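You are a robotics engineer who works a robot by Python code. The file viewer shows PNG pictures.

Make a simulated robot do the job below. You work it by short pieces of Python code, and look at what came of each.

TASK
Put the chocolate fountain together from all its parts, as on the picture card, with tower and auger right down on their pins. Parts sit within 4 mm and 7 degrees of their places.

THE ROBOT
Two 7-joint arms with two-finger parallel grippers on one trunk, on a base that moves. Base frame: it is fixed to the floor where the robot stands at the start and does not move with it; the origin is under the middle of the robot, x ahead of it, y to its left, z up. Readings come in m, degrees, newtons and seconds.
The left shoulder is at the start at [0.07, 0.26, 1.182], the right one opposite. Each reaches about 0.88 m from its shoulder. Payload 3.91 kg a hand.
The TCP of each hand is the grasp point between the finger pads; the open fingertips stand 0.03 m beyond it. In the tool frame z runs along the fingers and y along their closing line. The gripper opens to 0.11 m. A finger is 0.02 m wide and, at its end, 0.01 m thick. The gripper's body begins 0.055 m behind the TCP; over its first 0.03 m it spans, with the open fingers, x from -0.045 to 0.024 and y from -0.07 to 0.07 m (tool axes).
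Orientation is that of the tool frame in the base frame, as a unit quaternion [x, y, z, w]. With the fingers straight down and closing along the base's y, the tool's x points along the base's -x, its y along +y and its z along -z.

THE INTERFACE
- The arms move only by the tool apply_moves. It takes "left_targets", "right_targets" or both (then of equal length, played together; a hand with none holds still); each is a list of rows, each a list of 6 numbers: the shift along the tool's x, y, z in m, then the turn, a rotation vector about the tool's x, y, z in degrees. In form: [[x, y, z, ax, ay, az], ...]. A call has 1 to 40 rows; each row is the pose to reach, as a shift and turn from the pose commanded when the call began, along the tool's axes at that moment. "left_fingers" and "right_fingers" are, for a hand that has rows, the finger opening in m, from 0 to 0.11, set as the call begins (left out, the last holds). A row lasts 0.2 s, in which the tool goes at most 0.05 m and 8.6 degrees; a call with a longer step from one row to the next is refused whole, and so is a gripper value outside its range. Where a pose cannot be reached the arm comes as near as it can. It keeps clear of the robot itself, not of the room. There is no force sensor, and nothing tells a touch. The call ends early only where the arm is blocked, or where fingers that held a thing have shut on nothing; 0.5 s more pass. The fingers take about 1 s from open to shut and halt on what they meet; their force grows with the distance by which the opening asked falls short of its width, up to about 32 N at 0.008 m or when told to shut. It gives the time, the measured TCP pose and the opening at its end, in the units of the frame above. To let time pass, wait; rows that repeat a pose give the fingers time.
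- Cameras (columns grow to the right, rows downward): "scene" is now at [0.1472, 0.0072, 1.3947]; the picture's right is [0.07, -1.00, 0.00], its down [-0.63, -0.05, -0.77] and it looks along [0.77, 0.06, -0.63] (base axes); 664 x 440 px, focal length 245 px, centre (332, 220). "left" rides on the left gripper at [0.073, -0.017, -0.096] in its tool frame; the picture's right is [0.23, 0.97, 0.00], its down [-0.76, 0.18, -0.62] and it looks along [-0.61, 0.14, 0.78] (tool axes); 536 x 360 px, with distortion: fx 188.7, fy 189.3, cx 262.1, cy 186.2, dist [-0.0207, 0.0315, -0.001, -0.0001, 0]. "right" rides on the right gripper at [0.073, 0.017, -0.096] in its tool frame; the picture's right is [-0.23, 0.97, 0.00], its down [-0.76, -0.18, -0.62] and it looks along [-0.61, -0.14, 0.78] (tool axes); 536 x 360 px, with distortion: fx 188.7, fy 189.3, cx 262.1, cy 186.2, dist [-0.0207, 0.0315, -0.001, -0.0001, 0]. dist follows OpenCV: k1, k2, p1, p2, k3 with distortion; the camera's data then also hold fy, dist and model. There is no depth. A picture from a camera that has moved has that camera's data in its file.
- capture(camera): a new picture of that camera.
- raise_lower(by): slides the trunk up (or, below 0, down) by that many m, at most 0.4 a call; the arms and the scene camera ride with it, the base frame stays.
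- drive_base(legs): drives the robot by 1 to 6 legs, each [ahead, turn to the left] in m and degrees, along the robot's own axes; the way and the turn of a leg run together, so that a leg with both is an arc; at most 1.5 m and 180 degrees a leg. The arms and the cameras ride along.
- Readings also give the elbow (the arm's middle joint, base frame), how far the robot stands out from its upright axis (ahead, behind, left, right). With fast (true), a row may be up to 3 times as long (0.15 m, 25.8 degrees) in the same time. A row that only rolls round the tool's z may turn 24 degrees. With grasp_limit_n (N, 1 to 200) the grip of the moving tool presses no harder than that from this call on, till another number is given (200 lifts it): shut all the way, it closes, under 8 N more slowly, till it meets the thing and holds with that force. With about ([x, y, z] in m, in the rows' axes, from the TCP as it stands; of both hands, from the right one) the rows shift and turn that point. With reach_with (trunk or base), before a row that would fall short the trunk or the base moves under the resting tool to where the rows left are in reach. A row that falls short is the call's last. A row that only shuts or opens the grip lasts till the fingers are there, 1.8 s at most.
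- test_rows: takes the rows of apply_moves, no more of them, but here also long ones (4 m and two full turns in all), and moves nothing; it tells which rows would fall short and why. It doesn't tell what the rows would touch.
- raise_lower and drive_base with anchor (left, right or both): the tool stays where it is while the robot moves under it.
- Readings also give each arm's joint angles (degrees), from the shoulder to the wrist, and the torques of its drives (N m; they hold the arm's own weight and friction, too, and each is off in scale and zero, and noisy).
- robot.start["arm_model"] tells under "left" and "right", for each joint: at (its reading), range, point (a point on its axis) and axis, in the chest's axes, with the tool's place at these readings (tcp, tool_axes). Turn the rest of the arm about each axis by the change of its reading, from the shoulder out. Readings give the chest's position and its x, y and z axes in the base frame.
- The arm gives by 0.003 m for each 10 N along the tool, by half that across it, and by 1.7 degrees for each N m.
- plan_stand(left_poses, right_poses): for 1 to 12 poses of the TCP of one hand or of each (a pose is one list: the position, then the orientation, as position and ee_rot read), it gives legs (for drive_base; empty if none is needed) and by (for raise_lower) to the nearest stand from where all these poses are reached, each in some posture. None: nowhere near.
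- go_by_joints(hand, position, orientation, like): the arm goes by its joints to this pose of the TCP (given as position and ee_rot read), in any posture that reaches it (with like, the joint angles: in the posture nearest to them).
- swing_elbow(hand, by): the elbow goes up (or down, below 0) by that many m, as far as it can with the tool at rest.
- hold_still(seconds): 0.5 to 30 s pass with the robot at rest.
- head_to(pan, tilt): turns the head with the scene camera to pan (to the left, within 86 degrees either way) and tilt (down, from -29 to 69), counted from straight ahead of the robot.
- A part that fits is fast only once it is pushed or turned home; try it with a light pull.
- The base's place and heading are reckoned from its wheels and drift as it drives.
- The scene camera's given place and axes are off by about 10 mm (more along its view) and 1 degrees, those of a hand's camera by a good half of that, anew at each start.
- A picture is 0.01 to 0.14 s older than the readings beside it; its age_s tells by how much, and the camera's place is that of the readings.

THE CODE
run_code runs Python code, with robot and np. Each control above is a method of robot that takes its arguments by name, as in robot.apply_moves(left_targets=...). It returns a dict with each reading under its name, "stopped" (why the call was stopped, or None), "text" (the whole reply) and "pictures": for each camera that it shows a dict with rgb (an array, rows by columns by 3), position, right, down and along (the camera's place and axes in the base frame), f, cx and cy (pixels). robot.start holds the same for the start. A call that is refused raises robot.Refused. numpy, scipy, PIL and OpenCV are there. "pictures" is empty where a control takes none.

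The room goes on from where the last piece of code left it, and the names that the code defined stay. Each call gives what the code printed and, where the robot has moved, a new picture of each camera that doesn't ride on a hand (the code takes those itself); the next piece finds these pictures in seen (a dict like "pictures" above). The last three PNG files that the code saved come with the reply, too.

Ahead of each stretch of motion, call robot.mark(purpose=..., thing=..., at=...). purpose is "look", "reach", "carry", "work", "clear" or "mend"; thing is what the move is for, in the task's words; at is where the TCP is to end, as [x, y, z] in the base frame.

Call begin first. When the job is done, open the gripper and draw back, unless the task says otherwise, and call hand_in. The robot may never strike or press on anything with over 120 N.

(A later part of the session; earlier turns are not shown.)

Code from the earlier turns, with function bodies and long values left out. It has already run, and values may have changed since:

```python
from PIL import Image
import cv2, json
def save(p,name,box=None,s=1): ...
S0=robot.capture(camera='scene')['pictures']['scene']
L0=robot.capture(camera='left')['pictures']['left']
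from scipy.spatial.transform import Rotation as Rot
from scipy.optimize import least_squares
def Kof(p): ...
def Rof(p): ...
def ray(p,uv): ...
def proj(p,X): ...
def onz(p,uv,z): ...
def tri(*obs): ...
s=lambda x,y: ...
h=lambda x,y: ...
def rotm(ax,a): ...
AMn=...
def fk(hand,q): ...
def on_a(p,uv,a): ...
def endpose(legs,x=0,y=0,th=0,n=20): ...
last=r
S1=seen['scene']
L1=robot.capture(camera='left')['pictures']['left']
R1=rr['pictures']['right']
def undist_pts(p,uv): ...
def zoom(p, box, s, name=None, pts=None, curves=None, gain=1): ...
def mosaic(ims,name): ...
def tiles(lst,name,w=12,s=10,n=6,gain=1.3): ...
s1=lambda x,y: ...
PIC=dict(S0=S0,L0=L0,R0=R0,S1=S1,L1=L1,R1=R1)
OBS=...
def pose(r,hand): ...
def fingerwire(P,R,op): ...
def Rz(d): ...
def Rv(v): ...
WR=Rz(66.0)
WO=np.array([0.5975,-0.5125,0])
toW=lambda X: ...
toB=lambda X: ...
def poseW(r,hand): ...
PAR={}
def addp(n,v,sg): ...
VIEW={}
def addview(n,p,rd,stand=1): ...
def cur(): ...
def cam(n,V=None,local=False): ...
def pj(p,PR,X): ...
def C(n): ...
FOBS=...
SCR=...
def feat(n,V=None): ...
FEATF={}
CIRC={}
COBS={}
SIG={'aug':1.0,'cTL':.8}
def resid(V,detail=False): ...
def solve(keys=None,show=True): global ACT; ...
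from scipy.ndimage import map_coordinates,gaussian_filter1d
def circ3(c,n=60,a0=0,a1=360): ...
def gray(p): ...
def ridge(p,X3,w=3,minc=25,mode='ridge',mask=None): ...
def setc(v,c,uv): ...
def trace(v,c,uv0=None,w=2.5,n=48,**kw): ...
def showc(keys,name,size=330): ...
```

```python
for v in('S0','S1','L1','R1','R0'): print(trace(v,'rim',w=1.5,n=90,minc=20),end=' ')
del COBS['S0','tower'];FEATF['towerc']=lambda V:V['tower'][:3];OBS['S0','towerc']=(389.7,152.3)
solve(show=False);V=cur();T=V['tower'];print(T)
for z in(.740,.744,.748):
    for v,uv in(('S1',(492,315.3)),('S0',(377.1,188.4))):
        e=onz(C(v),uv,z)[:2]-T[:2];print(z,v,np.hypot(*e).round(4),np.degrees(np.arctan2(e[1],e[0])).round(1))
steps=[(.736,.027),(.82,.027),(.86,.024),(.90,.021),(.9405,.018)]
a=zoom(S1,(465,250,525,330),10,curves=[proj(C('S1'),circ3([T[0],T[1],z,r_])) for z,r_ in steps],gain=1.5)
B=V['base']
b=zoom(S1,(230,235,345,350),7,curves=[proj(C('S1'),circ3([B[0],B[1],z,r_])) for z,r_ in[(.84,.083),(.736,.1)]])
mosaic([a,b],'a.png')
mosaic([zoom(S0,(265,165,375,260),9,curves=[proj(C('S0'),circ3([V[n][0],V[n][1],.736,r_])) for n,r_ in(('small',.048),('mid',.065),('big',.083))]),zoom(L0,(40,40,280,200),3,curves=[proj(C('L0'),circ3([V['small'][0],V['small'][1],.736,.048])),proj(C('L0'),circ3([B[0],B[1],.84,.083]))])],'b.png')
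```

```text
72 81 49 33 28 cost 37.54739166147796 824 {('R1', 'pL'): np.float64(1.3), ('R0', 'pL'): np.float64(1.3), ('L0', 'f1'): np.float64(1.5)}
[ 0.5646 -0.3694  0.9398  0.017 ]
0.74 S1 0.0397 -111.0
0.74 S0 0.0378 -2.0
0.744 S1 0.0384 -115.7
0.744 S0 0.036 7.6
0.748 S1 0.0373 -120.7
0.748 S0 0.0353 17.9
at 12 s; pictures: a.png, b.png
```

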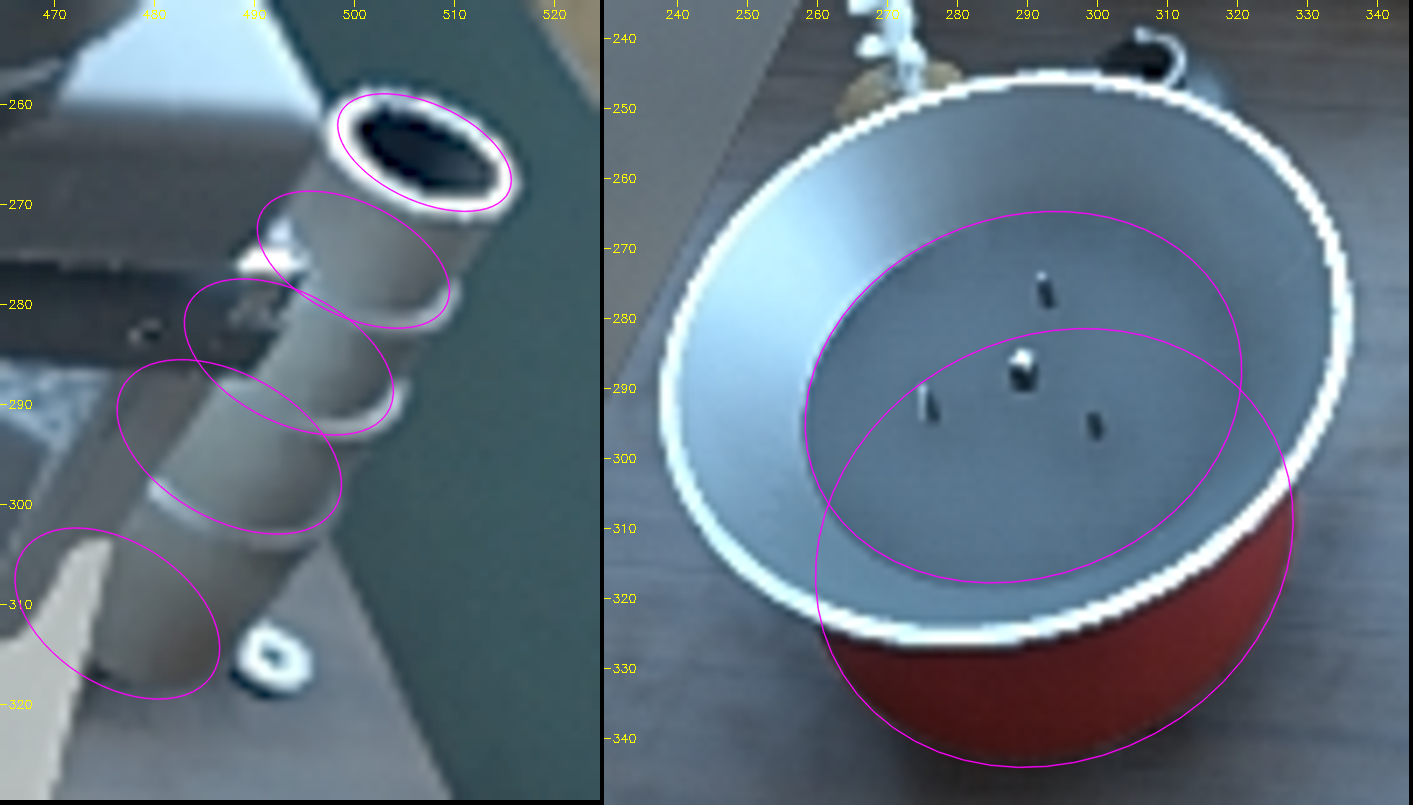

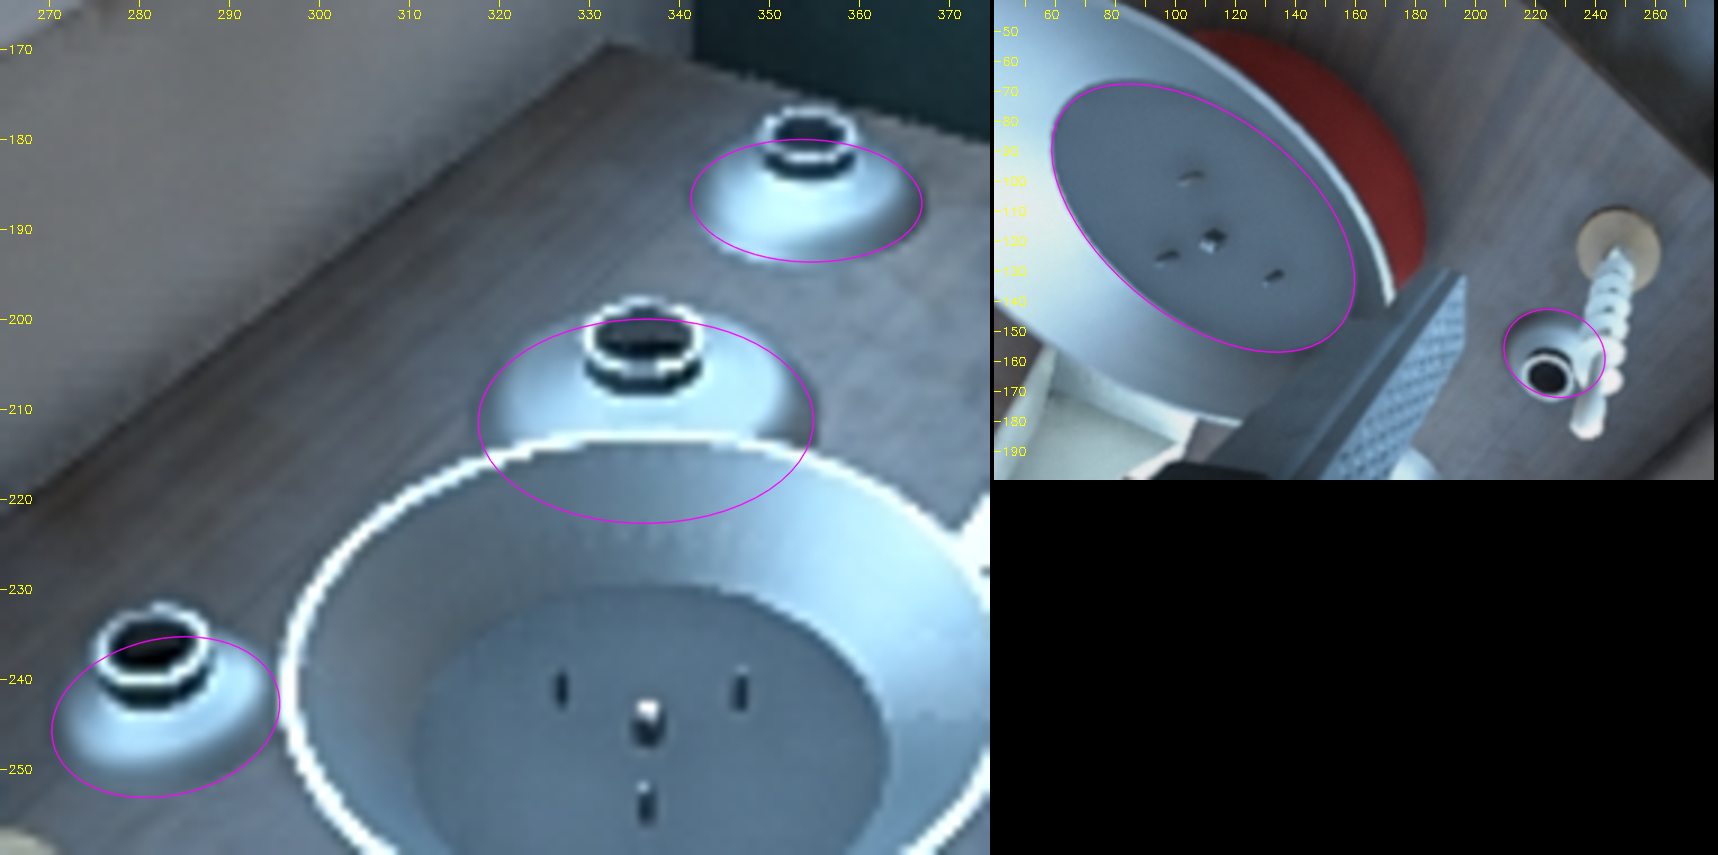

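```python
p=C('R1')
for z in(0.1,0.2,0.3,0.4,0.6):
    print(z,[np.hypot(*onz(p,h(*uv),z)[:2]).round(3) for uv in((437,1),(470,34),(535,52),(600,36),(636,1))])
print([onz(p,(u,0),.72).round(3) for u in(150,220,300,380,450)])
def ik(hand,P,R,q0,it=60):
    q=np.array(q0,float);rng=AMn[hand]['rng']
    for _ in range(it):
        p,Rr,pts,ax=fk(hand,q)
        e=np.r_[P-p,.3*Rot.from_matrix(R@Rr.T).as_rotvec()]
        if np.linalg.norm(e)<1e-5: break
        J=np.vstack([np.cross(ax,p-pts).T,.3*ax.T]);w=np.ones(7)
        for _ in range(3):
            Jw=J*w;dq=np.degrees(Jw.T@np.linalg.solve(Jw@Jw.T+1e-4*np.eye(6),e))
            bad=((q<=rng[:,0]+.01)&(dq<0))|((q>=rng[:,1]-.01)&(dq>0))
            if not bad.any():break
            w[bad]=0
        q=np.clip(q+dq*min(1,10/np.abs(dq).max()),rng[:,0],rng[:,1])
    return q,np.linalg.norm(e)
RD=np.diag([-1.,1,-1])
def ori(az,tilt=0):
    # az: azimuth of tool x (camera side); tilt>0: fingers swing toward az (camera on top)
    return Rz(az-180)@RD@Rv([0,tilt,0])
from scipy.spatial.transform import Slerp
def simpath(hand,q,wps,chest):
    p,R,_,_=fk(hand,q);p=p+chest
    for nm,P2,R2 in wps:
        sl=Slerp([0,1],Rot.from_matrix([R,R2]));me=0
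        for t in np.linspace(0,1,16)[1:]:
            q,e=ik(hand,p+(np.array(P2)-p)*t-chest,sl(t).as_matrix(),q);me=max(me,e)
        p,R=np.array(P2),R2;pts=fk(hand,q)[2]+chest
        print(nm,q.round(0),round(me,4),'elb',pts[3].round(2),'w',pts[4].round(2),pts[5].round(2))
    return q
ch=np.array([.10,0,1.182])
for az in(190,75):
  q=simpath('right',last['right_joint angles'],[('pre',[.565,-.369,1.02],ori(az)),('pick',[.565,-.369,.935],ori(az)),('up',[.565,-.369,1.21],ori(az)),('over',[.53,.162,1.21],ori(az-7)),('place',[.53,.162,1.04],ori(az-7)),('up',[.53,.162,1.11],ori(az-7)),('bigpre',[.69,-.13,1.0],ori(90,52)),('big',[.69,-.13,.79],ori(90,52)),('bigup',[.69,-.13,1.12],ori(90,52)),('bigover',[.523,.147,1.12],ori(70,52)),('bigpl',[.523,.147,.945],ori(70,52)),('up',[.523,.047,1.1],ori(70,52)),('midpre',[.714,-.336,1.0],ori(90)),('mid',[.714,-.336,.79],ori(90)),('up',[.714,-.336,1.1],ori(90)),('crown',[.425,-.366,1.1],ori(90)),('crown',[.425,-.366,.77],ori(90))],ch)
q=simpath('left',last['left_joint angles'],[('pre',[.766,.165,1.05],ori(180)),('small',[.766,.165,.79],ori(180)),('pre',[.766,.165,1.12],ori(180)),('pl',[.53,.162,1.12],ori(180)),('aug',[.753,.287,.99],ori(180)),('up',[.753,.287,1.31],ori(180)),('over',[.53,.162,1.31],ori(180)),('down',[.53,.162,1.08],ori(180))],ch)
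```

```text
0.1 [np.float64(0.285), np.float64(0.285), np.float64(0.275), np.float64(0.285), np.float64(0.284)]
0.2 [np.float64(0.282), np.float64(0.285), np.float64(0.279), np.float64(0.284), np.float64(0.278)]
0.3 [np.float64(0.28), np.float64(0.287), np.float64(0.283), np.float64(0.284), np.float64(0.274)]
0.4 [np.float64(0.279), np.float64(0.288), np.float64(0.287), np.float64(0.284), np.float64(0.272)]
0.6 [np.float64(0.282), np.float64(0.293), np.float64(0.295), np.float64(0.289), np.float64(0.273)]
[array([ 0.215, -0.27 ,  0.72 ]), array([ 0.24 , -0.155,  0.72 ]), array([ 0.271, -0.024,  0.72 ]), array([0.305, 0.106, 0.72 ]), array([0.338, 0.213, 0.72 ])]
pre [ 140.   26. -147.  139.  -50.    3. -172.] 0.136 elb [ 0.41 -0.41  1.43] w [ 0.46 -0.26  1.26] [ 0.48 -0.27  1.19]
pick [ 126.   25. -147.  137.  -53.   -9. -172.] 0.1354 elb [ 0.47 -0.4   1.37] w [ 0.48 -0.25  1.19] [ 0.48 -0.27  1.12]
up [ 167.   25. -147.  131.  -44.   35. -172.] 0.1716 elb [ 0.27 -0.41  1.52] w [ 0.42 -0.26  1.41] [ 0.47 -0.26  1.36]
over [ 149.  -23. -120.   72.  -42.   67. -162.] 0.1485 elb [ 0.36 -0.09  1.46] w [0.46 0.12 1.43] [0.53 0.15 1.4 ]
place [ 119.  -23. -102.   76.  -72.   31. -172.] 0.0131 elb [ 0.47 -0.08  1.34] w [0.49 0.14 1.3 ] [0.53 0.15 1.23]
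up [ 130.  -23. -106.   74.  -67.   44. -172.] 0.008 elb [ 0.43 -0.08  1.39] w [0.47 0.14 1.35] [0.53 0.15 1.3 ]
bigpre [  86.   39.  -85.   88.  -49.   29. -120.] 0.0 elb [ 0.48 -0.48  1.17] w [ 0.66 -0.32  1.17] [ 0.69 -0.28  1.12]
big [  69.   32.  -94.   71.  -37.   29. -138.] 0.0 elb [ 0.48 -0.44  1.06] w [ 0.66 -0.32  0.97] [ 0.69 -0.28  0.91]
bigup [  98.   38.  -82.   87.  -57.   35. -113.] 0.0 elb [ 0.48 -0.47  1.23] w [ 0.65 -0.32  1.29] [ 0.69 -0.28  1.24]
bigover [101.   6. -78. 118. -58. -20. -49.] 0.0 elb [ 0.54 -0.27  1.26] w [ 0.47 -0.04  1.3 ] [0.47 0.01 1.24]
bigpl [ 78.   7. -90. 115. -43. -37. -74.] 0.0 elb [ 0.54 -0.28  1.1 ] w [ 0.5  -0.05  1.11] [0.47 0.01 1.06]
up [ 99.  22. -79. 131. -55. -18. -52.] 0.0 elb [ 0.53 -0.37  1.25] w [ 0.47 -0.15  1.27] [ 0.47 -0.09  1.22]
midpre [ 108.   31. -112.   72.  -84.   19. -141.] 0.0 elb [ 0.49 -0.43  1.28] w [ 0.7  -0.32  1.26] [ 0.71 -0.34  1.19]
mid [  87.   29. -115.   64.  -65.    9. -142.] 0.0 elb [ 0.51 -0.42  1.15] w [ 0.71 -0.33  1.06] [ 0.71 -0.34  0.98]
up [ 123.   25. -125.   67.  -84.   34. -145.] 0.0 elb [ 0.48 -0.4   1.36] w [ 0.69 -0.3   1.35] [ 0.71 -0.34  1.29]
crown [ 148.   60. -116.  143.  -84.   36. -102.] 0.0 elb [ 0.29 -0.57  1.35] w [ 0.38 -0.36  1.35] [ 0.42 -0.37  1.29]
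crown [  98.   51. -146.  129.  -45.  -24. -115.] 0.0094 elb [ 0.42 -0.54  1.19] w [ 0.45 -0.38  1.03] [ 0.42 -0.37  0.96]
pre [ 123.   51. -119.  115.  -80.   18. -104.] 0.0 elb [ 0.4  -0.54  1.31] w [ 0.54 -0.36  1.28] [ 0.56 -0.37  1.21]
pick [ 113.   51. -121.  115.  -72.    7. -104.] 0.0 elb [ 0.41 -0.54  1.27] w [ 0.56 -0.36  1.2 ] [ 0.56 -0.37  1.13]
up [ 152.   37. -135.  100.  -84.   45. -119.] 0.0 elb [ 0.34 -0.47  1.45] w [ 0.53 -0.33  1.46] [ 0.56 -0.37  1.4 ]
over [ 149.  -23. -121.   72.  -40.   67.  -45.] 0.0138 elb [ 0.36 -0.09  1.46] w [0.46 0.12 1.43] [0.53 0.15 1.4 ]
place [116. -23. -98.  73. -78.  27. -60.] 0.0131 elb [ 0.48 -0.08  1.32] w [0.49 0.15 1.3 ] [0.53 0.15 1.23]
up [ 130.  -23. -105.   73.  -69.   43.  -58.] 0.0079 elb [ 0.43 -0.08  1.39] w [0.48 0.14 1.36] [0.53 0.15 1.3 ]
bigpre [  98.   39. -108.   91.  -29.   34. -111.] 0.0 elb [ 0.48 -0.48  1.22] w [ 0.65 -0.32  1.17] [ 0.69 -0.28  1.12]
big [  77.   31. -114.   73.  -17.   33. -125.] 0.0 elb [ 0.5  -0.43  1.09] w [ 0.66 -0.32  0.97] [ 0.69 -0.28  0.91]
bigup [ 110.   39. -104.   91.  -36.   41. -103.] 0.0 elb [ 0.47 -0.48  1.28] w [ 0.64 -0.32  1.28] [ 0.69 -0.28  1.24]
bigover [114.   6. -94. 118. -40. -17. -46.] 0.0 elb [ 0.52 -0.27  1.33] w [ 0.47 -0.04  1.3 ] [0.47 0.01 1.24]
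bigpl [  91.    5. -107.  116.  -27.  -35.  -68.] 0.0 elb [ 0.55 -0.26  1.18] w [ 0.5  -0.05  1.11] [0.47 0.01 1.06]
up [113.  22. -99. 131. -36. -18. -51.] 0.0 elb [ 0.51 -0.37  1.32] w [ 0.47 -0.15  1.27] [ 0.47 -0.09  1.22]
midpre [ 118.   27. -135.   78.  -64.   31. -132.] 0.0 elb [ 0.49 -0.41  1.33] w [ 0.68 -0.31  1.26] [ 0.71 -0.34  1.19]
mid [  95.   25. -136.   69.  -49.   19. -131.] 0.0 elb [ 0.52 -0.4   1.19] w [ 0.7  -0.32  1.05] [ 0.71 -0.34  0.98]
up [ 128.   23. -138.   72.  -71.   42. -139.] 0.0 elb [ 0.47 -0.39  1.38] w [ 0.68 -0.3   1.35] [ 0.71 -0.34  1.29]
crown [ 155.   58. -127.  143.  -78.   35. -102.] 0.0 elb [ 0.28 -0.57  1.38] w [ 0.38 -0.36  1.35] [ 0.42 -0.37  1.29]
crown [  98.   51. -146.  129.  -45.  -24. -115.] 0.0094 elb [ 0.42 -0.54  1.19] w [ 0.45 -0.38  1.03] [ 0.42 -0.37  0.96]
pre [ 113.    1. -129.   47.  -78.   43.  133.] 0.0 elb [0.53 0.24 1.31] w [0.73 0.13 1.3 ] [0.77 0.16 1.24]
small [  87.    0. -129.   40.  -60.   27.  138.] 0.0 elb [0.55 0.24 1.14] w [0.74 0.14 1.05] [0.77 0.16 0.98]
pre [ 118.   -7. -145.   37.  -80.   62.  125.] 0.0 elb [0.51 0.2  1.34] w [0.73 0.11 1.35] [0.77 0.16 1.31]
pl [ 126.   25. -100.  112.  -84.   35.  172.] 0.0322 elb [0.46 0.39 1.39] w [0.52 0.17 1.38] [0.56 0.17 1.32]
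aug [ 108.   19. -121.   60.  -77.   27.  129.] 0.0224 elb [0.52 0.36 1.28] w [0.73 0.26 1.25] [0.75 0.29 1.18]
up [ 139.    7. -147.   49.  -84.   62.  115.] 0.064 elb [0.44 0.29 1.45] w [0.66 0.22 1.5 ] [0.69 0.29 1.47]
over [ 156.   13. -120.   92.  -84.   63.  154.] 0.056 elb [0.33 0.32 1.52] w [0.47 0.13 1.54] [0.53 0.16 1.5 ]
down [120.  26. -99. 113. -84.  30. 172.] 0.0402 elb [0.48 0.4  1.35] w [0.53 0.17 1.35] [0.57 0.17 1.28]
at 12 s; pictures: none, as the robot has not moved
```

```python
def nullscan(hand,P,R,q0):
    # all postures along the self-motion; returns list of (margin,q)
    rng=AMn[hand]['rng'];res=[]
    q,e=ik(hand,P,R,q0,100)
    if e>1e-3: return [(-e*1000,q)]
    for sg in(1,-1):
        qq=q.copy();prev=None
        for i in range(25):
            p,Rr,pts,ax=fk(hand,qq);J=np.vstack([np.cross(ax,p-pts).T,ax.T]);n=np.linalg.svd(J)[2][-1]
            n=n*(sg*np.sign(n[2]) if prev is None else np.sign(n@prev));prev=n
            res.append((np.minimum(qq-rng[:,0]-[0,0,0,13,0,0,0],rng[:,1]-qq).min(),qq.copy()))
            q2,e=ik(hand,P,R,np.clip(qq+7*n,rng[:,0],rng[:,1]),10)
            if e>1e-3 or np.abs(q2-qq).max()<.5: break
            qq=q2
    return sorted(res,key=lambda a:-a[0])
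KP=[('right','tpick',[.565,-.369,.935],ori(75)),('right','tover',[.53,.162,1.12],ori(68)),('right','tplace',[.53,.162,1.04],ori(68)),('right','big',[.69,-.13,.79],ori(80,52)),('right','bigpl',[.523,.147,.945],ori(70,52)),('right','mid',[.714,-.336,.79],ori(30)),('right','crown',[.425,-.366,.77],ori(0)),
('left','small',[.766,.165,.79],ori(-90)),('left','smallpl',[.53,.162,1.11],ori(-90)),('left','aug',[.753,.287,.99],ori(-90)),('left','augover',[.53,.162,1.32],ori(-90))]
Q0=dict(right=[90,25,-100,90,-60,10,-60],left=[90,25,-100,90,-60,10,60])
print([k[1] for k in KP])
for x,y,hd,z in[(.1,0,0,1.18),(.1,.005,6,1.18),(.1,.005,6,1.24),(.11,.01,9,1.18),(.095,.04,3,1.18),(.095,.04,3,1.24),(.08,.005,6,1.18)]:
    print((x,y,hd,z),[int(nullscan(hn,(np.array(P)-[x,y,z])@Rz(hd),Rz(-hd)@R,Q0[hn])[0][0]) for hn,n,P,R in KP])
```

```text
['tpick', 'tover', 'tplace', 'big', 'bigpl', 'mid', 'crown', 'small', 'smallpl', 'aug', 'augover']
(0.1, 0, 0, 1.18) [16, -8, -6, 47, 29, 23, 14, 20, 23, 15, 8]
(0.1, 0.005, 6, 1.18) [13, 6, 6, 47, 23, 23, 11, -3, 26, 12, 9]
(0.1, 0.005, 6, 1.24) [15, 6, 6, 44, 28, 26, 20, -19, 26, 16, 16]
(0.11, 0.01, 9, 1.18) [9, 11, 11, 48, 18, 22, 8, 10, -319, -92, -208]
(0.095, 0.04, 3, 1.18) [12, 8, 8, 45, 21, 24, 16, -1, 27, 13, 10]
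(0.095, 0.04, 3, 1.24) [16, 8, 8, 41, 26, 26, 25, -17, 26, 17, 16]
(0.08, 0.005, 6, 1.18) [12, 5, 6, 47, 26, 23, 14, -21, 26, 6, 11]
at 12 s; pictures: none, as the robot has not moved
```

```python
robot.mark(purpose='reach',thing='tower',at=toB([.565,-.369,.94]).round(3).tolist())
r=robot.drive_base(legs=[[0.115,7]]);last=r
print(r['text'])
print(toW(r['chest position']))
```

```text
t: 13.6
left_position: [0.4908, 0.2376, 1.114]
left_ee_rot: [-0.597, 0.802, -0.001, -0.001]
left_opening: 0.11
left_joint angles: [126.8, 30.1, -121.8, 81.6, -83.9, 32.5, 134.4]
left_joint torques: [21.25, -3.51, 6.21, -3.07, 0.07, -0.12, -0.2]
left_elbow: [0.3307, 0.0577, 1.3707]
right_position: [0.8475, -0.0818, 1.0836]
right_ee_rot: [-0.597, 0.802, 0.001, 0.001]
right_opening: 0.1101
right_joint angles: [127.8, 18.2, -99.7, 130.5, -67.4, 28.5, -155.0]
right_joint torques: [18.13, 0.54, 4.72, -1.44, 0.06, -0.13, 0.07]
right_elbow: [1.0746, -0.1567, 1.4042]
trunk travel left (down, up): [-0.693, 0.247]
robot x, y, heading: [0.6379, -0.4034, 73.3]
stands out: [0.627, 0.284, 0.51, 0.421]
chest position: [0.6348, -0.4065, 1.1831]
chest axes: [[0.2877, 0.9577, 0.0009], [-0.9577, 0.2877, 0.0006], [0.0003, -0.0011, 1.0]]
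head pan, tilt: [4.2, 39.3]
[0.112  0.009  1.1831]
at 14 s; pictures: scene
```

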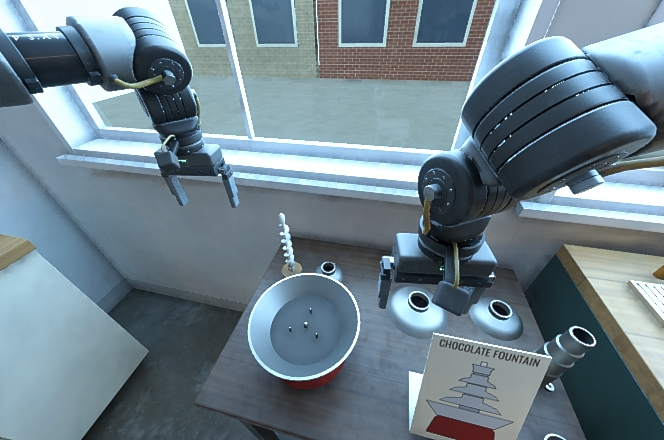

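```python
for n in('S1','L1','R1'): VIEW[n]['stand']=2
addp('st2',np.zeros(3),np.array([.006,.006,.7]))
def snap(n):
    p=robot.capture(camera={'S':'scene','L':'left','R':'right'}[n[0]])['pictures'];addview(n,list(p.values())[0],last);return PIC[n]
for n in('S2','L2','R2'): snap(n)
def predicted(views,feats):
    it=[]
    for v in views:
        p=C(v);Hh,Ww=p['rgb'].shape[:2]
        for f in feats:
            X=feat(f);uv=proj(p,X)[0]
            if (X-p['position'])@p['along']>0 and 3<uv[0]<Ww-3 and 3<uv[1]<Hh-3: it.append((v+f,p,OBS.get((v,f),uv)))
    return it
FE=['drive','pL','pB','pR','tFL','tFR','tBL','tBR','cBL','cBR','cTL','aug']
it=predicted(['S2','L2','R2'],FE);tiles(it,'a.png',n=7);print([(a,np.round(c,1)) for a,b,c in it])
save(PIC['L2'],'l.png',None,2);save(PIC['R2'],'r.png',None,2)
```

```text
[('S2drive', array([306.7, 322.8])), ('S2pL', array([290.9, 326.9])), ('S2pB', array([311.5, 308.4])), ('S2pR', array([317.6, 333.4])), ('S2tFL', array([195.4, 401.9])), ('S2tBL', array([286.4, 235.5])), ('S2tBR', array([514.5, 271.2])), ('S2cBL', array([410.1, 431.8])), ('S2cTL', array([434.9, 332. ])), ('S2aug', array([282.3, 214.5])), ('L2tBL', array([224.4, 171.9])), ('L2aug', array([161.6, 162.1])), ('R2drive', array([403.2, 101.7])), ('R2pL', array([432.5,  86. ])), ('R2pB', array([394.6, 125.5])), ('R2pR', array([386.4,  90.7])), ('R2tBL', array([406.9, 211.9])), ('R2tBR', array([164. , 225.3])), ('R2cBL', array([237.9,  22.2])), ('R2cBR', array([134.3,  32.1])), ('R2cTL', array([229.9, 129. ])), ('R2aug', array([486.3, 254.8]))]
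at 14 s; pictures: a.png, l.png, r.png
```

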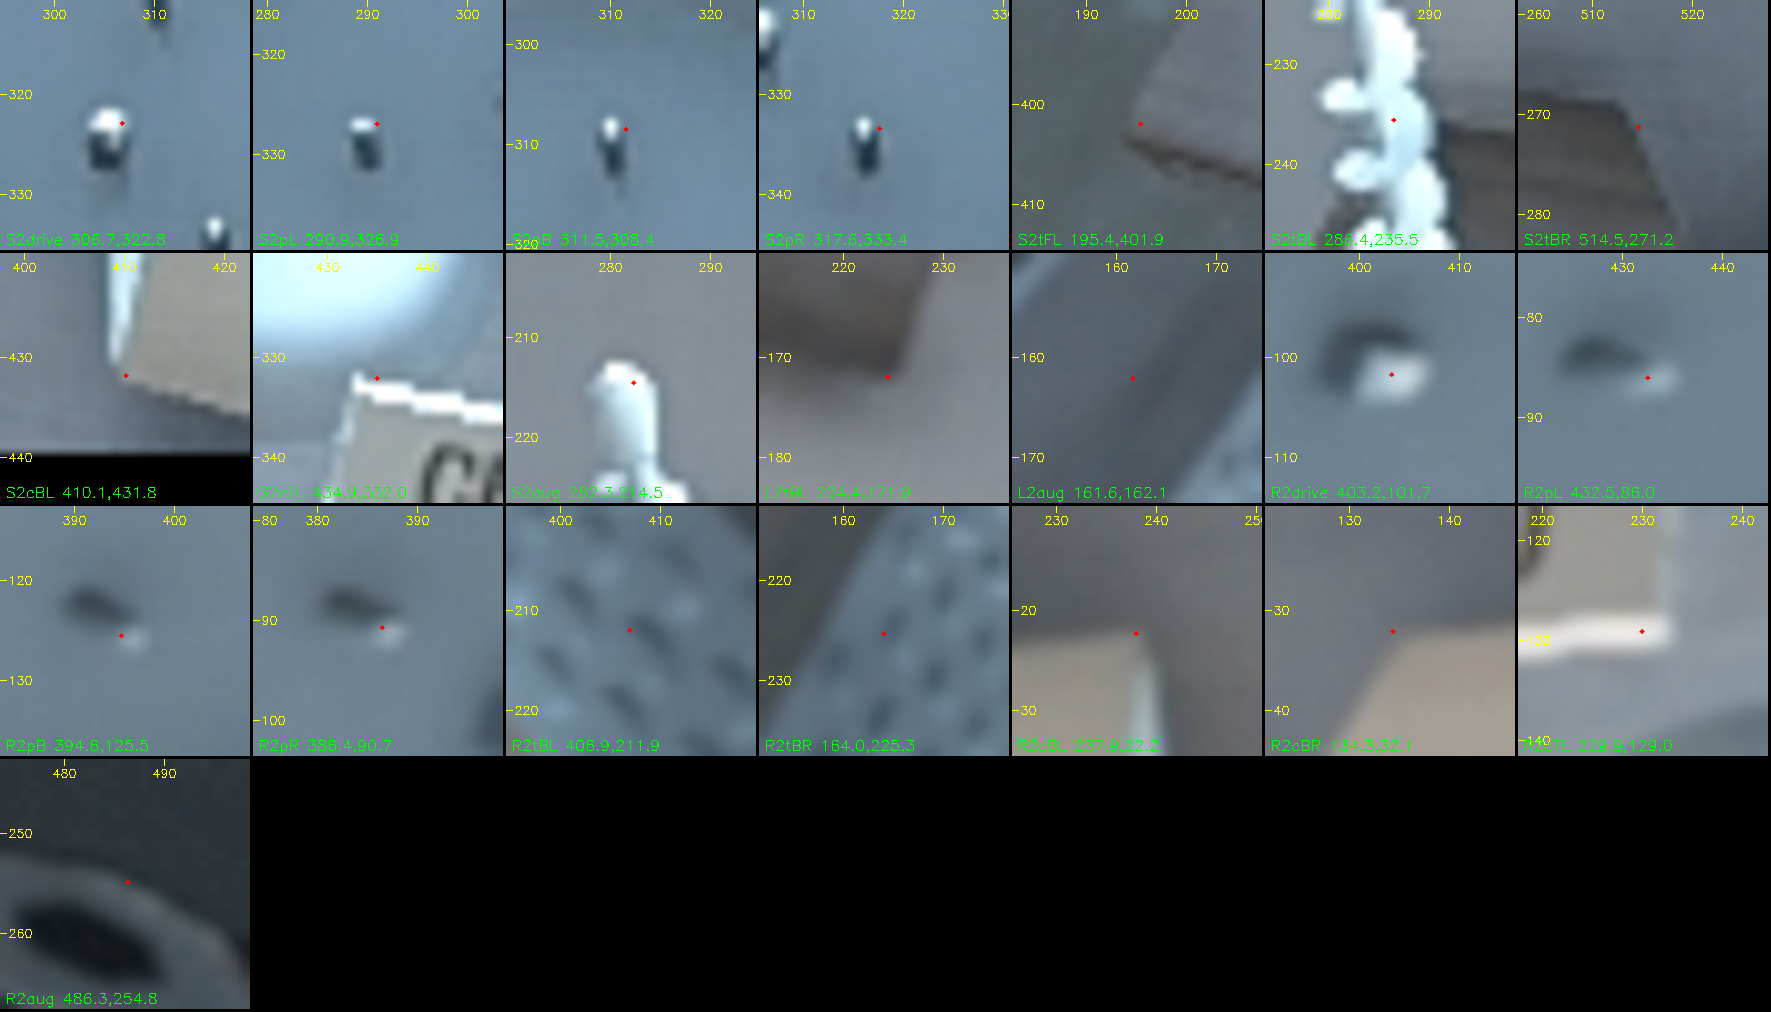

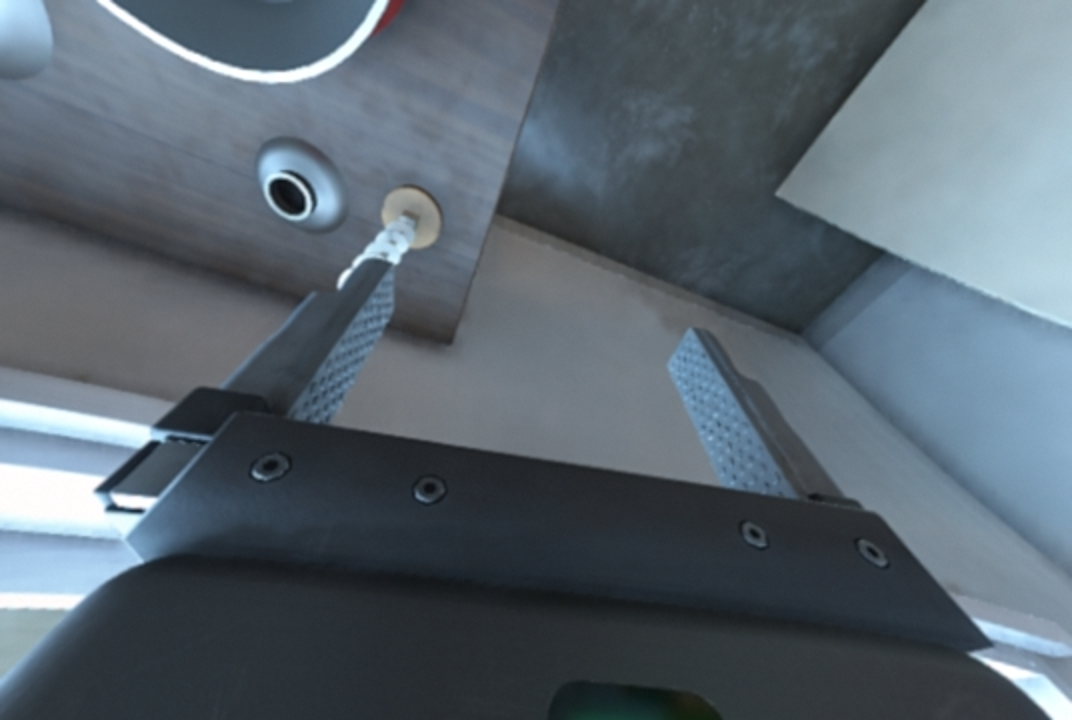

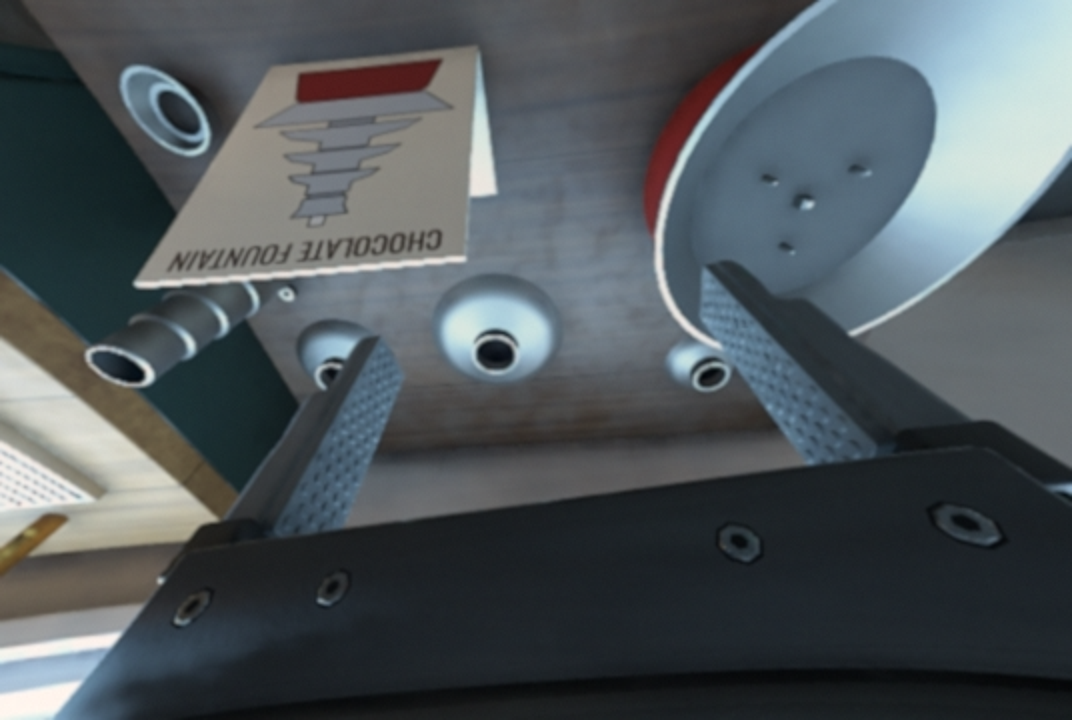

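```python
OBS.update({('S2','drive'):(305.4,322.6),('S2','pL'):(289.5,326.9),('S2','pB'):(310,308.1),('S2','pR'):(316,333.1),('S2','tFL'):(193.6,403),('S2','tBR'):(512.8,269),('S2','cBL'):(409.5,432),('S2','cTL'):(432.6,332.4),('S2','aug'):(281.4,213.8),
('L2','tBL'):(225.5,172.2),('R2','drive'):(403.8,102.1),('R2','pL'):(433.3,86.2),('R2','pB'):(395.7,126),('R2','pR'):(387.1,91.4),('R2','cBL'):(238.4,22.2),('R2','cBR'):(135,32.8),('R2','cTL'):(232.6,128.9)})
del OBS['R1','tBR']
solve(show=False)
for v,c in[('S2','rim'),('L2','rim'),('R2','rim')]: print(trace(v,c,w=1.5,n=90,minc=20),end=' ')
for v,c in[('S2','tower'),('S2','small'),('S2','big'),('S2','mid'),('L2','small'),('R2','small'),('R2','big'),('R2','tower'),('R2','crown')]: print(trace(v,c,w=2.5),end=' ')
addp('feet',[5,.007],np.array([50,.02]))
for i,n in enumerate(('f0','f1','f2')): FEATF[n]=(lambda V,i=i:np.r_[V['tower'][:2]+V['pins'][0]*np.array([np.cos(np.radians(V['feet'][0]+120*i)),np.sin(np.radians(V['feet'][0]+120*i))]),V['zt']+V['feet'][1]])
OBS['S1','f2']=(492,315.3);OBS['S0','f0']=(377.1,188.4);OBS['R2','f0']=h(286.5,294)
solve();showc([k for k in COBS if k[0][1]=='2' and k[1]!='rim'],'a.png')
mosaic([zoom(PIC['R2'],(35,130,160,200),8,pts=proj(C('R2'),[feat(n) for n in('f0','f1','f2')])),zoom(PIC['S2'],(530,318,605,400),8,pts=proj(C('S2'),[feat(n) for n in('f0','f1','f2')]))],'b.png')
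zoom(PIC['S2'],(400,325,560,440),7,'c.png');
```

```text
cost 44.25132171048131 877 {('S1', 'cBL'): np.float64(1.3), ('R1', 'pL'): np.float64(1.4), ('R0', 'pL'): np.float64(1.4), ('L0', 'f1'): np.float64(1.5)}
83 21 41 48 47 42 48 45 47 26 48 43 mS [ 0.002  -0.0074 -0.0004 -0.2872 -1.1145  0.4676] +- [0.0011 0.0011 0.001  0.0967 0.1109 0.0851]
mL [-0.0058 -0.0003  0.0036 -0.2086 -0.5871 -0.2008] +- [0.0004 0.0006 0.001  0.1355 0.1137 0.0947]
mR [-0.0051 -0.0021  0.0123  0.5819 -0.1171  0.1837] +- [0.0003 0.0005 0.0009 0.1069 0.1017 0.0861]
st0 [-0.0156  0.007   2.128 ] +- [0.0011 0.0017 0.1152]
fing [0.0103 0.0299 0.0003] +- [0.0002 0.0007 0.0003]
screw [ 0.0239  0.0251  0.0456 -0.0638  0.0001] +- [0.0006 0.0004 0.0006 0.0009 0.0002]
zt [0.737] +- [0.0018]
base [0.53   0.1637] +- [0.0008 0.0006]
pins [ 0.0371 -1.7464  0.8541  0.8526] +- [0.0002 0.2762 0.0014 0.0014]
tFL [0.356  0.3848] +- [0.0011 0.0011]
tFR [ 0.3402 -0.4305] +- [0.0015 0.0019]
tBL [0.9198 0.3759] +- [0.002  0.0013]
tBR [ 0.9056 -0.4401] +- [0.0027 0.0026]
cBL [ 0.4028 -0.0878] +- [0.001  0.0009]
cBR [ 0.3998 -0.2703] +- [0.0011 0.0013]
cTL [ 0.4988 -0.0892  0.9734] +- [0.0014 0.001  0.0023]
aug [0.7532 0.2897 0.984 ] +- [0.0019 0.0014 0.0021]
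rim [0.8797 0.1225] +- [0.0013 0.0002]
tower [ 0.5663 -0.367   0.9395  0.0171] +- [0.0012 0.0018 0.0017 0.0001]
small [0.7668 0.1655 0.7743 0.0211] +- [0.0013 0.0008 0.0017 0.0002]
big [ 0.6937 -0.1153  0.7833  0.0273] +- [0.0013 0.0011 0.0019 0.0002]
mid [ 0.7147 -0.3335  0.7771  0.0243] +- [0.0018 0.0019 0.0023 0.0003]
crown [ 0.425  -0.3625  0.7614  0.0275] +- [0.0012 0.0017 0.0022 0.0002]
st2 [-0.0002  0.0006  0.1885] +- [0.0008 0.0011 0.0981]
feet [5.8445 0.0053] +- [1.4126 0.0021]
cost 65.85999580289968 1424 {('R1', 'pL'): np.float64(1.4), ('R0', 'pL'): np.float64(1.3), ('L0', 'f1'): np.float64(1.6)}
at 14 s; pictures: a.png, b.png, c.png
```

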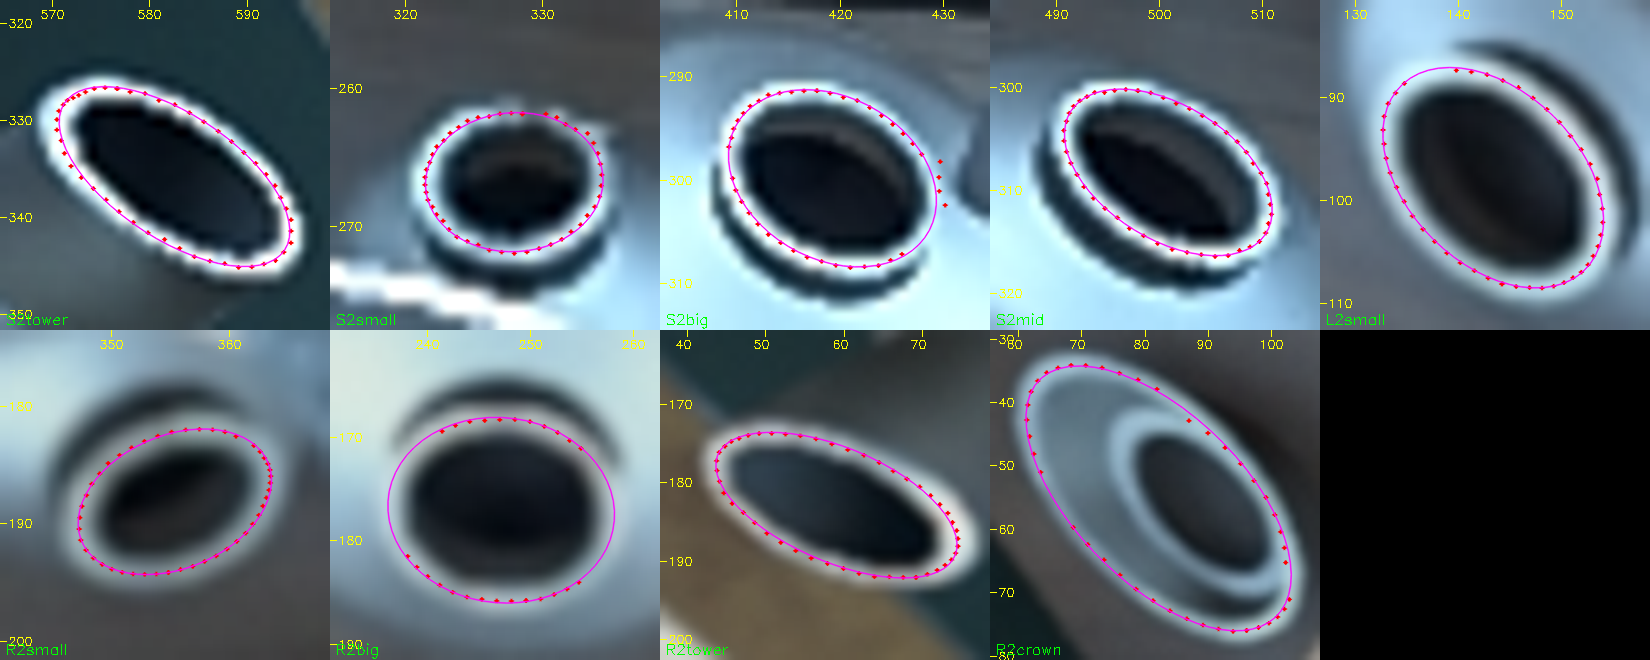

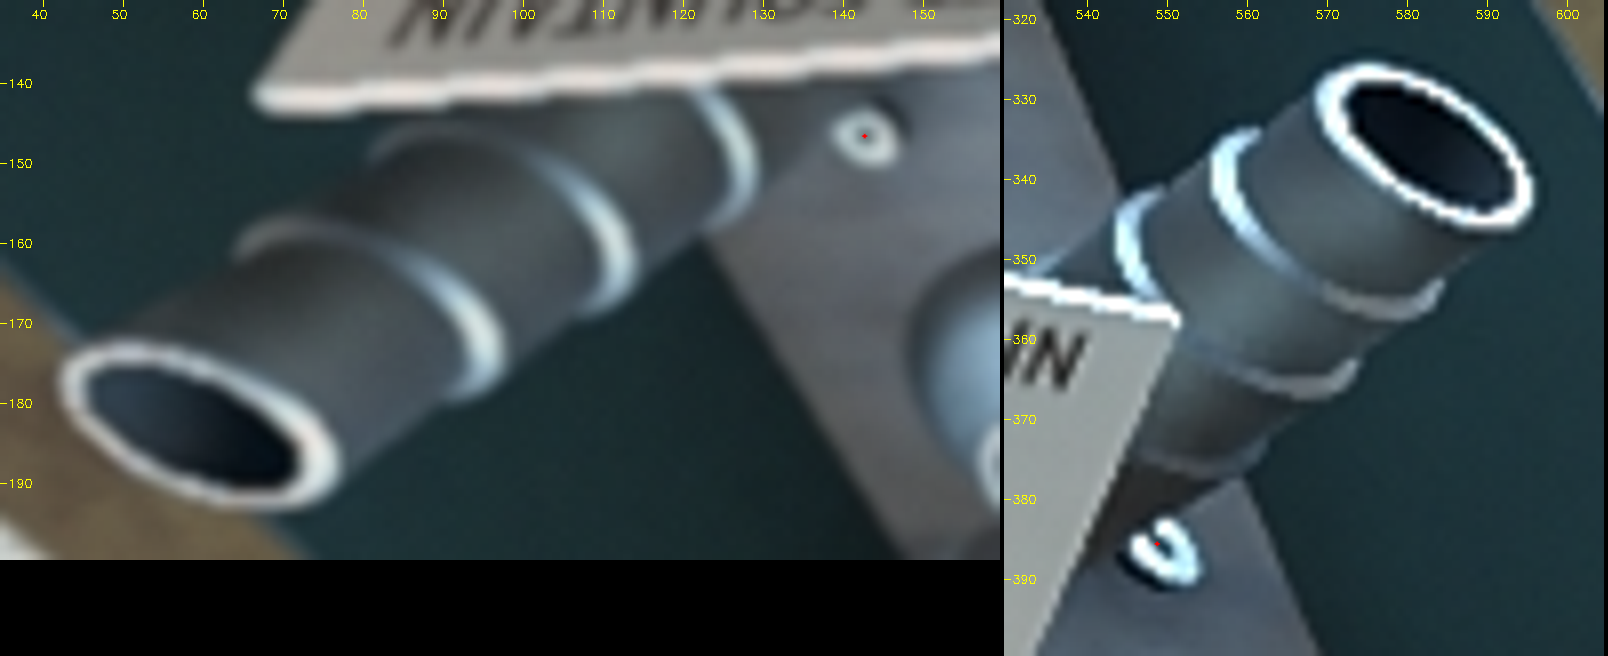

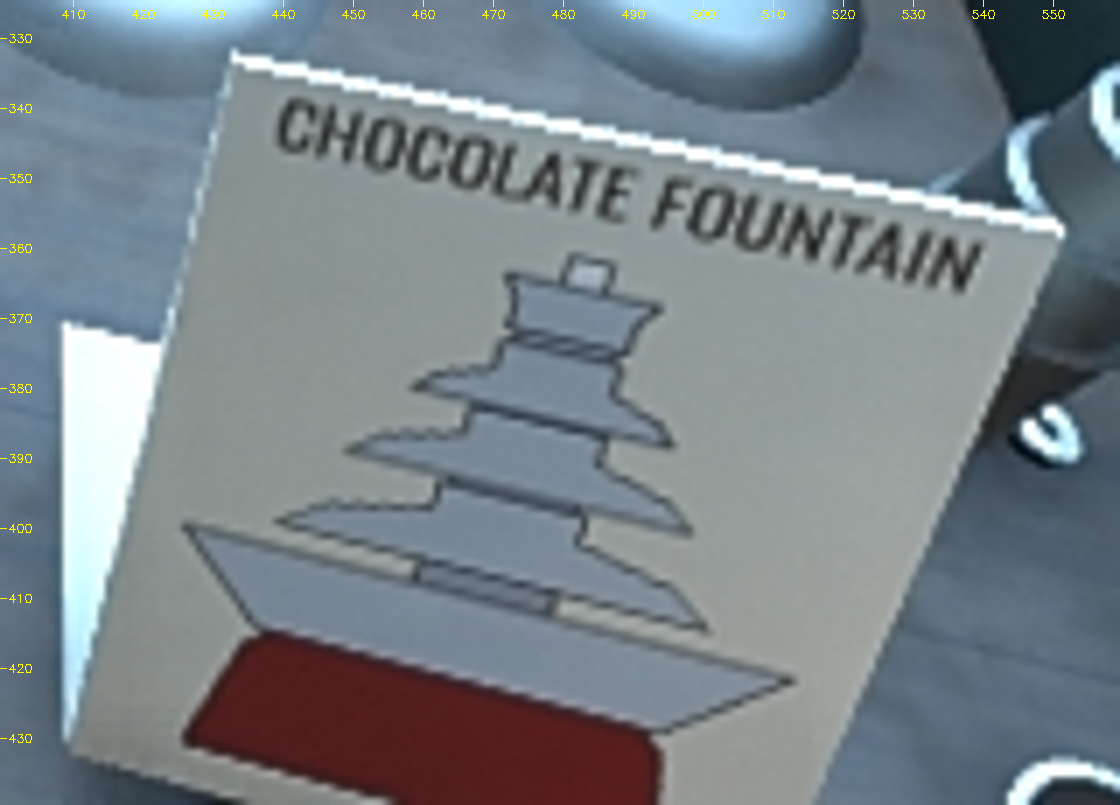

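```python
for n in('L0','L1','L2','R0','R1','R2'):
    P,R=poseW(VIEW[n]['rd'],'left' if n[0]=='L' else 'right');print(n,(VIEW[n]['P']-P)@R,Rot.from_matrix(R.T@VIEW[n]['R']).as_rotvec(degrees=True))
def path(P0,R0_,wps,v=.042,w=7.5,blend=2.0):
    # waypoints (P,R[,speed]) -> smooth list of poses, one per row
    Ps=[P0];Rs=[R0_];ts=[0]
    for wp in wps:
        P=np.array(wp[0],float);R=wp[1] if wp[1] is not None else Rs[-1];vv=wp[2] if len(wp)>2 else v
        dt=max(np.linalg.norm(P-Ps[-1])/vv,np.degrees(Rot.from_matrix(R@Rs[-1].T).magnitude())/w,1e-3)
        Ps.append(P);Rs.append(R);ts.append(ts[-1]+dt)
    Ps=np.array(Ps);sl=Slerp(ts,Rot.from_matrix(Rs));T=ts[-1]+blend;n=int(np.ceil(T));out=[]
    for t in np.linspace(0,T,n+1)[1:]:
        tt=np.clip(t-np.linspace(0,blend,15),0,ts[-1])
        out.append((np.array([np.interp(tt,ts,Ps[:,k]).mean() for k in range(3)]),sl(tt).mean().as_matrix()))
    return out
def rows(hand,wps,**kw):
    P0,R0_=poseW(last,hand)
    return [np.r_[(P-P0)@R0_,Rot.from_matrix(R0_.T@R).as_rotvec(degrees=True)].round(5).tolist() for P,R in path(P0,R0_,wps,**kw)]
def rep(hands=('left','right')):
    print('t',last['t'],'stopped',last['stopped'],{k:v for k,v in last.items() if k not in robot.start},'chest',toW(last['chest position']))
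    for hd in hands:
        P,R=poseW(last,hd)
        print(hd,P,'z',R[:,2],'az',(np.degrees(np.arctan2(R[1,1],R[0,1]))+90).round(2),'op',last[hd+'_opening'],'q',last[hd+'_joint angles'],'tq',last[hd+'_joint torques'],'elb',toW(last[hd+'_elbow']).round(3))
LOG=[]
def move(right=None,left=None,pk={},**kw):
    global last
    a={}
    if right is not None:a['right_targets']=rows('right',right,**pk)
    if left is not None:a['left_targets']=rows('left',left,**pk)
    n=max(len(v) for v in a.values())
    for v in a.values(): v+=[v[-1]]*(n-len(v))
    last=robot.apply_moves(**a,**kw);LOG.append({k:v for k,v in last.items() if k!='pictures'});print(n,'rows');rep([k.split('_')[0] for k in a])
def grip(hand,op,**kw):
    global last
    last=robot.apply_moves(**{hand+'_targets':[[0]*6],hand+'_fingers':op},**kw);LOG.append({k:v for k,v in last.items() if k!='pictures'});rep([hand])
def test(hand,wps): print(robot.test_rows(**{hand+'_targets':rows(hand,wps,v=.1,w=20,blend=.5)})['text'])
def mark(p,t,X): robot.mark(purpose=p,thing=t,at=toB(X).round(3).tolist())
T=cur()['tower'];B=cur()['base']
test('right',[([T[0],T[1],1.05],ori(75)),([T[0],T[1],.94],None),([T[0]+.02,T[1],1.0],None),([.6,-.2,1.12],None),([B[0],B[1],1.12],ori(67)),([B[0],B[1],1.04],None)])
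```

```text
L0 [ 0.074  -0.0165 -0.0973] [-32.487  -25.8085  73.7917]
L1 [ 0.0712 -0.0166 -0.0955] [-32.497  -25.8524  73.8592]
L2 [ 0.0727 -0.0166 -0.0954] [-32.6943 -25.9696  73.8268]
R0 [ 0.0734  0.0178 -0.0961] [-27.3576 -34.6614  98.7259]
R1 [ 0.0731  0.0165 -0.0961] [-27.5608 -34.5681  98.8668]
R2 [ 0.0709  0.0175 -0.0952] [-27.3521 -34.5168  98.8604]
every row is in reach
at 14 s; pictures: scene
```

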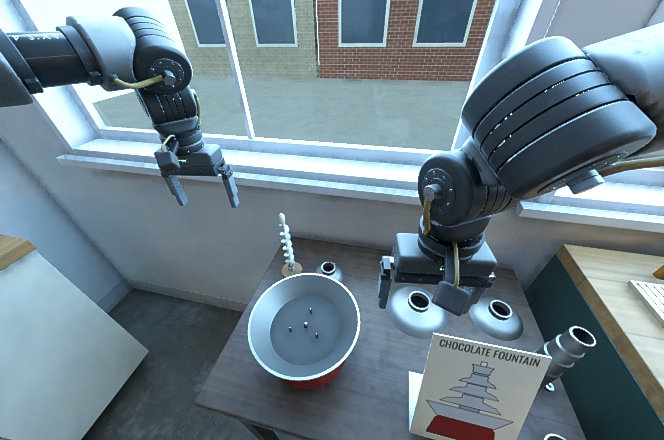

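```python
mark('reach','tower',[T[0],T[1],.936])
move(right=[([T[0],T[1],1.05],ori(75)),([T[0],T[1],.99],None,.03)],right_fingers=.07)
snap('R3');addview('S3',robot.capture(camera='scene')['pictures']['scene'],last)
p=C('R3')
zoom(p,(180,40,380,240),5,'a.png',pts=proj(p,[feat(n) for n in('f0','f1','f2')]),curves=[proj(p,circ3(T))])
save(p,'r.png',None,2)
```

```text
19 rows
t 17.7 stopped None {"right joints allow a turn about the tool's z of": [270.0, -70.0]} chest [0.1135 0.0077 1.1816]
right [ 0.5667 -0.3668  0.9879] z [-0.0063  0.0035 -1.    ] az 74.95 op 0.0701 q [133.9, 62.0, -134.7, 124.5, -75.6, 13.5, -101.2] tq [15.12, -8.84, 6.08, 0.45, 0.07, -0.06, 0.1] elb [ 0.414 -0.542  1.302]
at 18 s; pictures: scene, a.png, r.png
```

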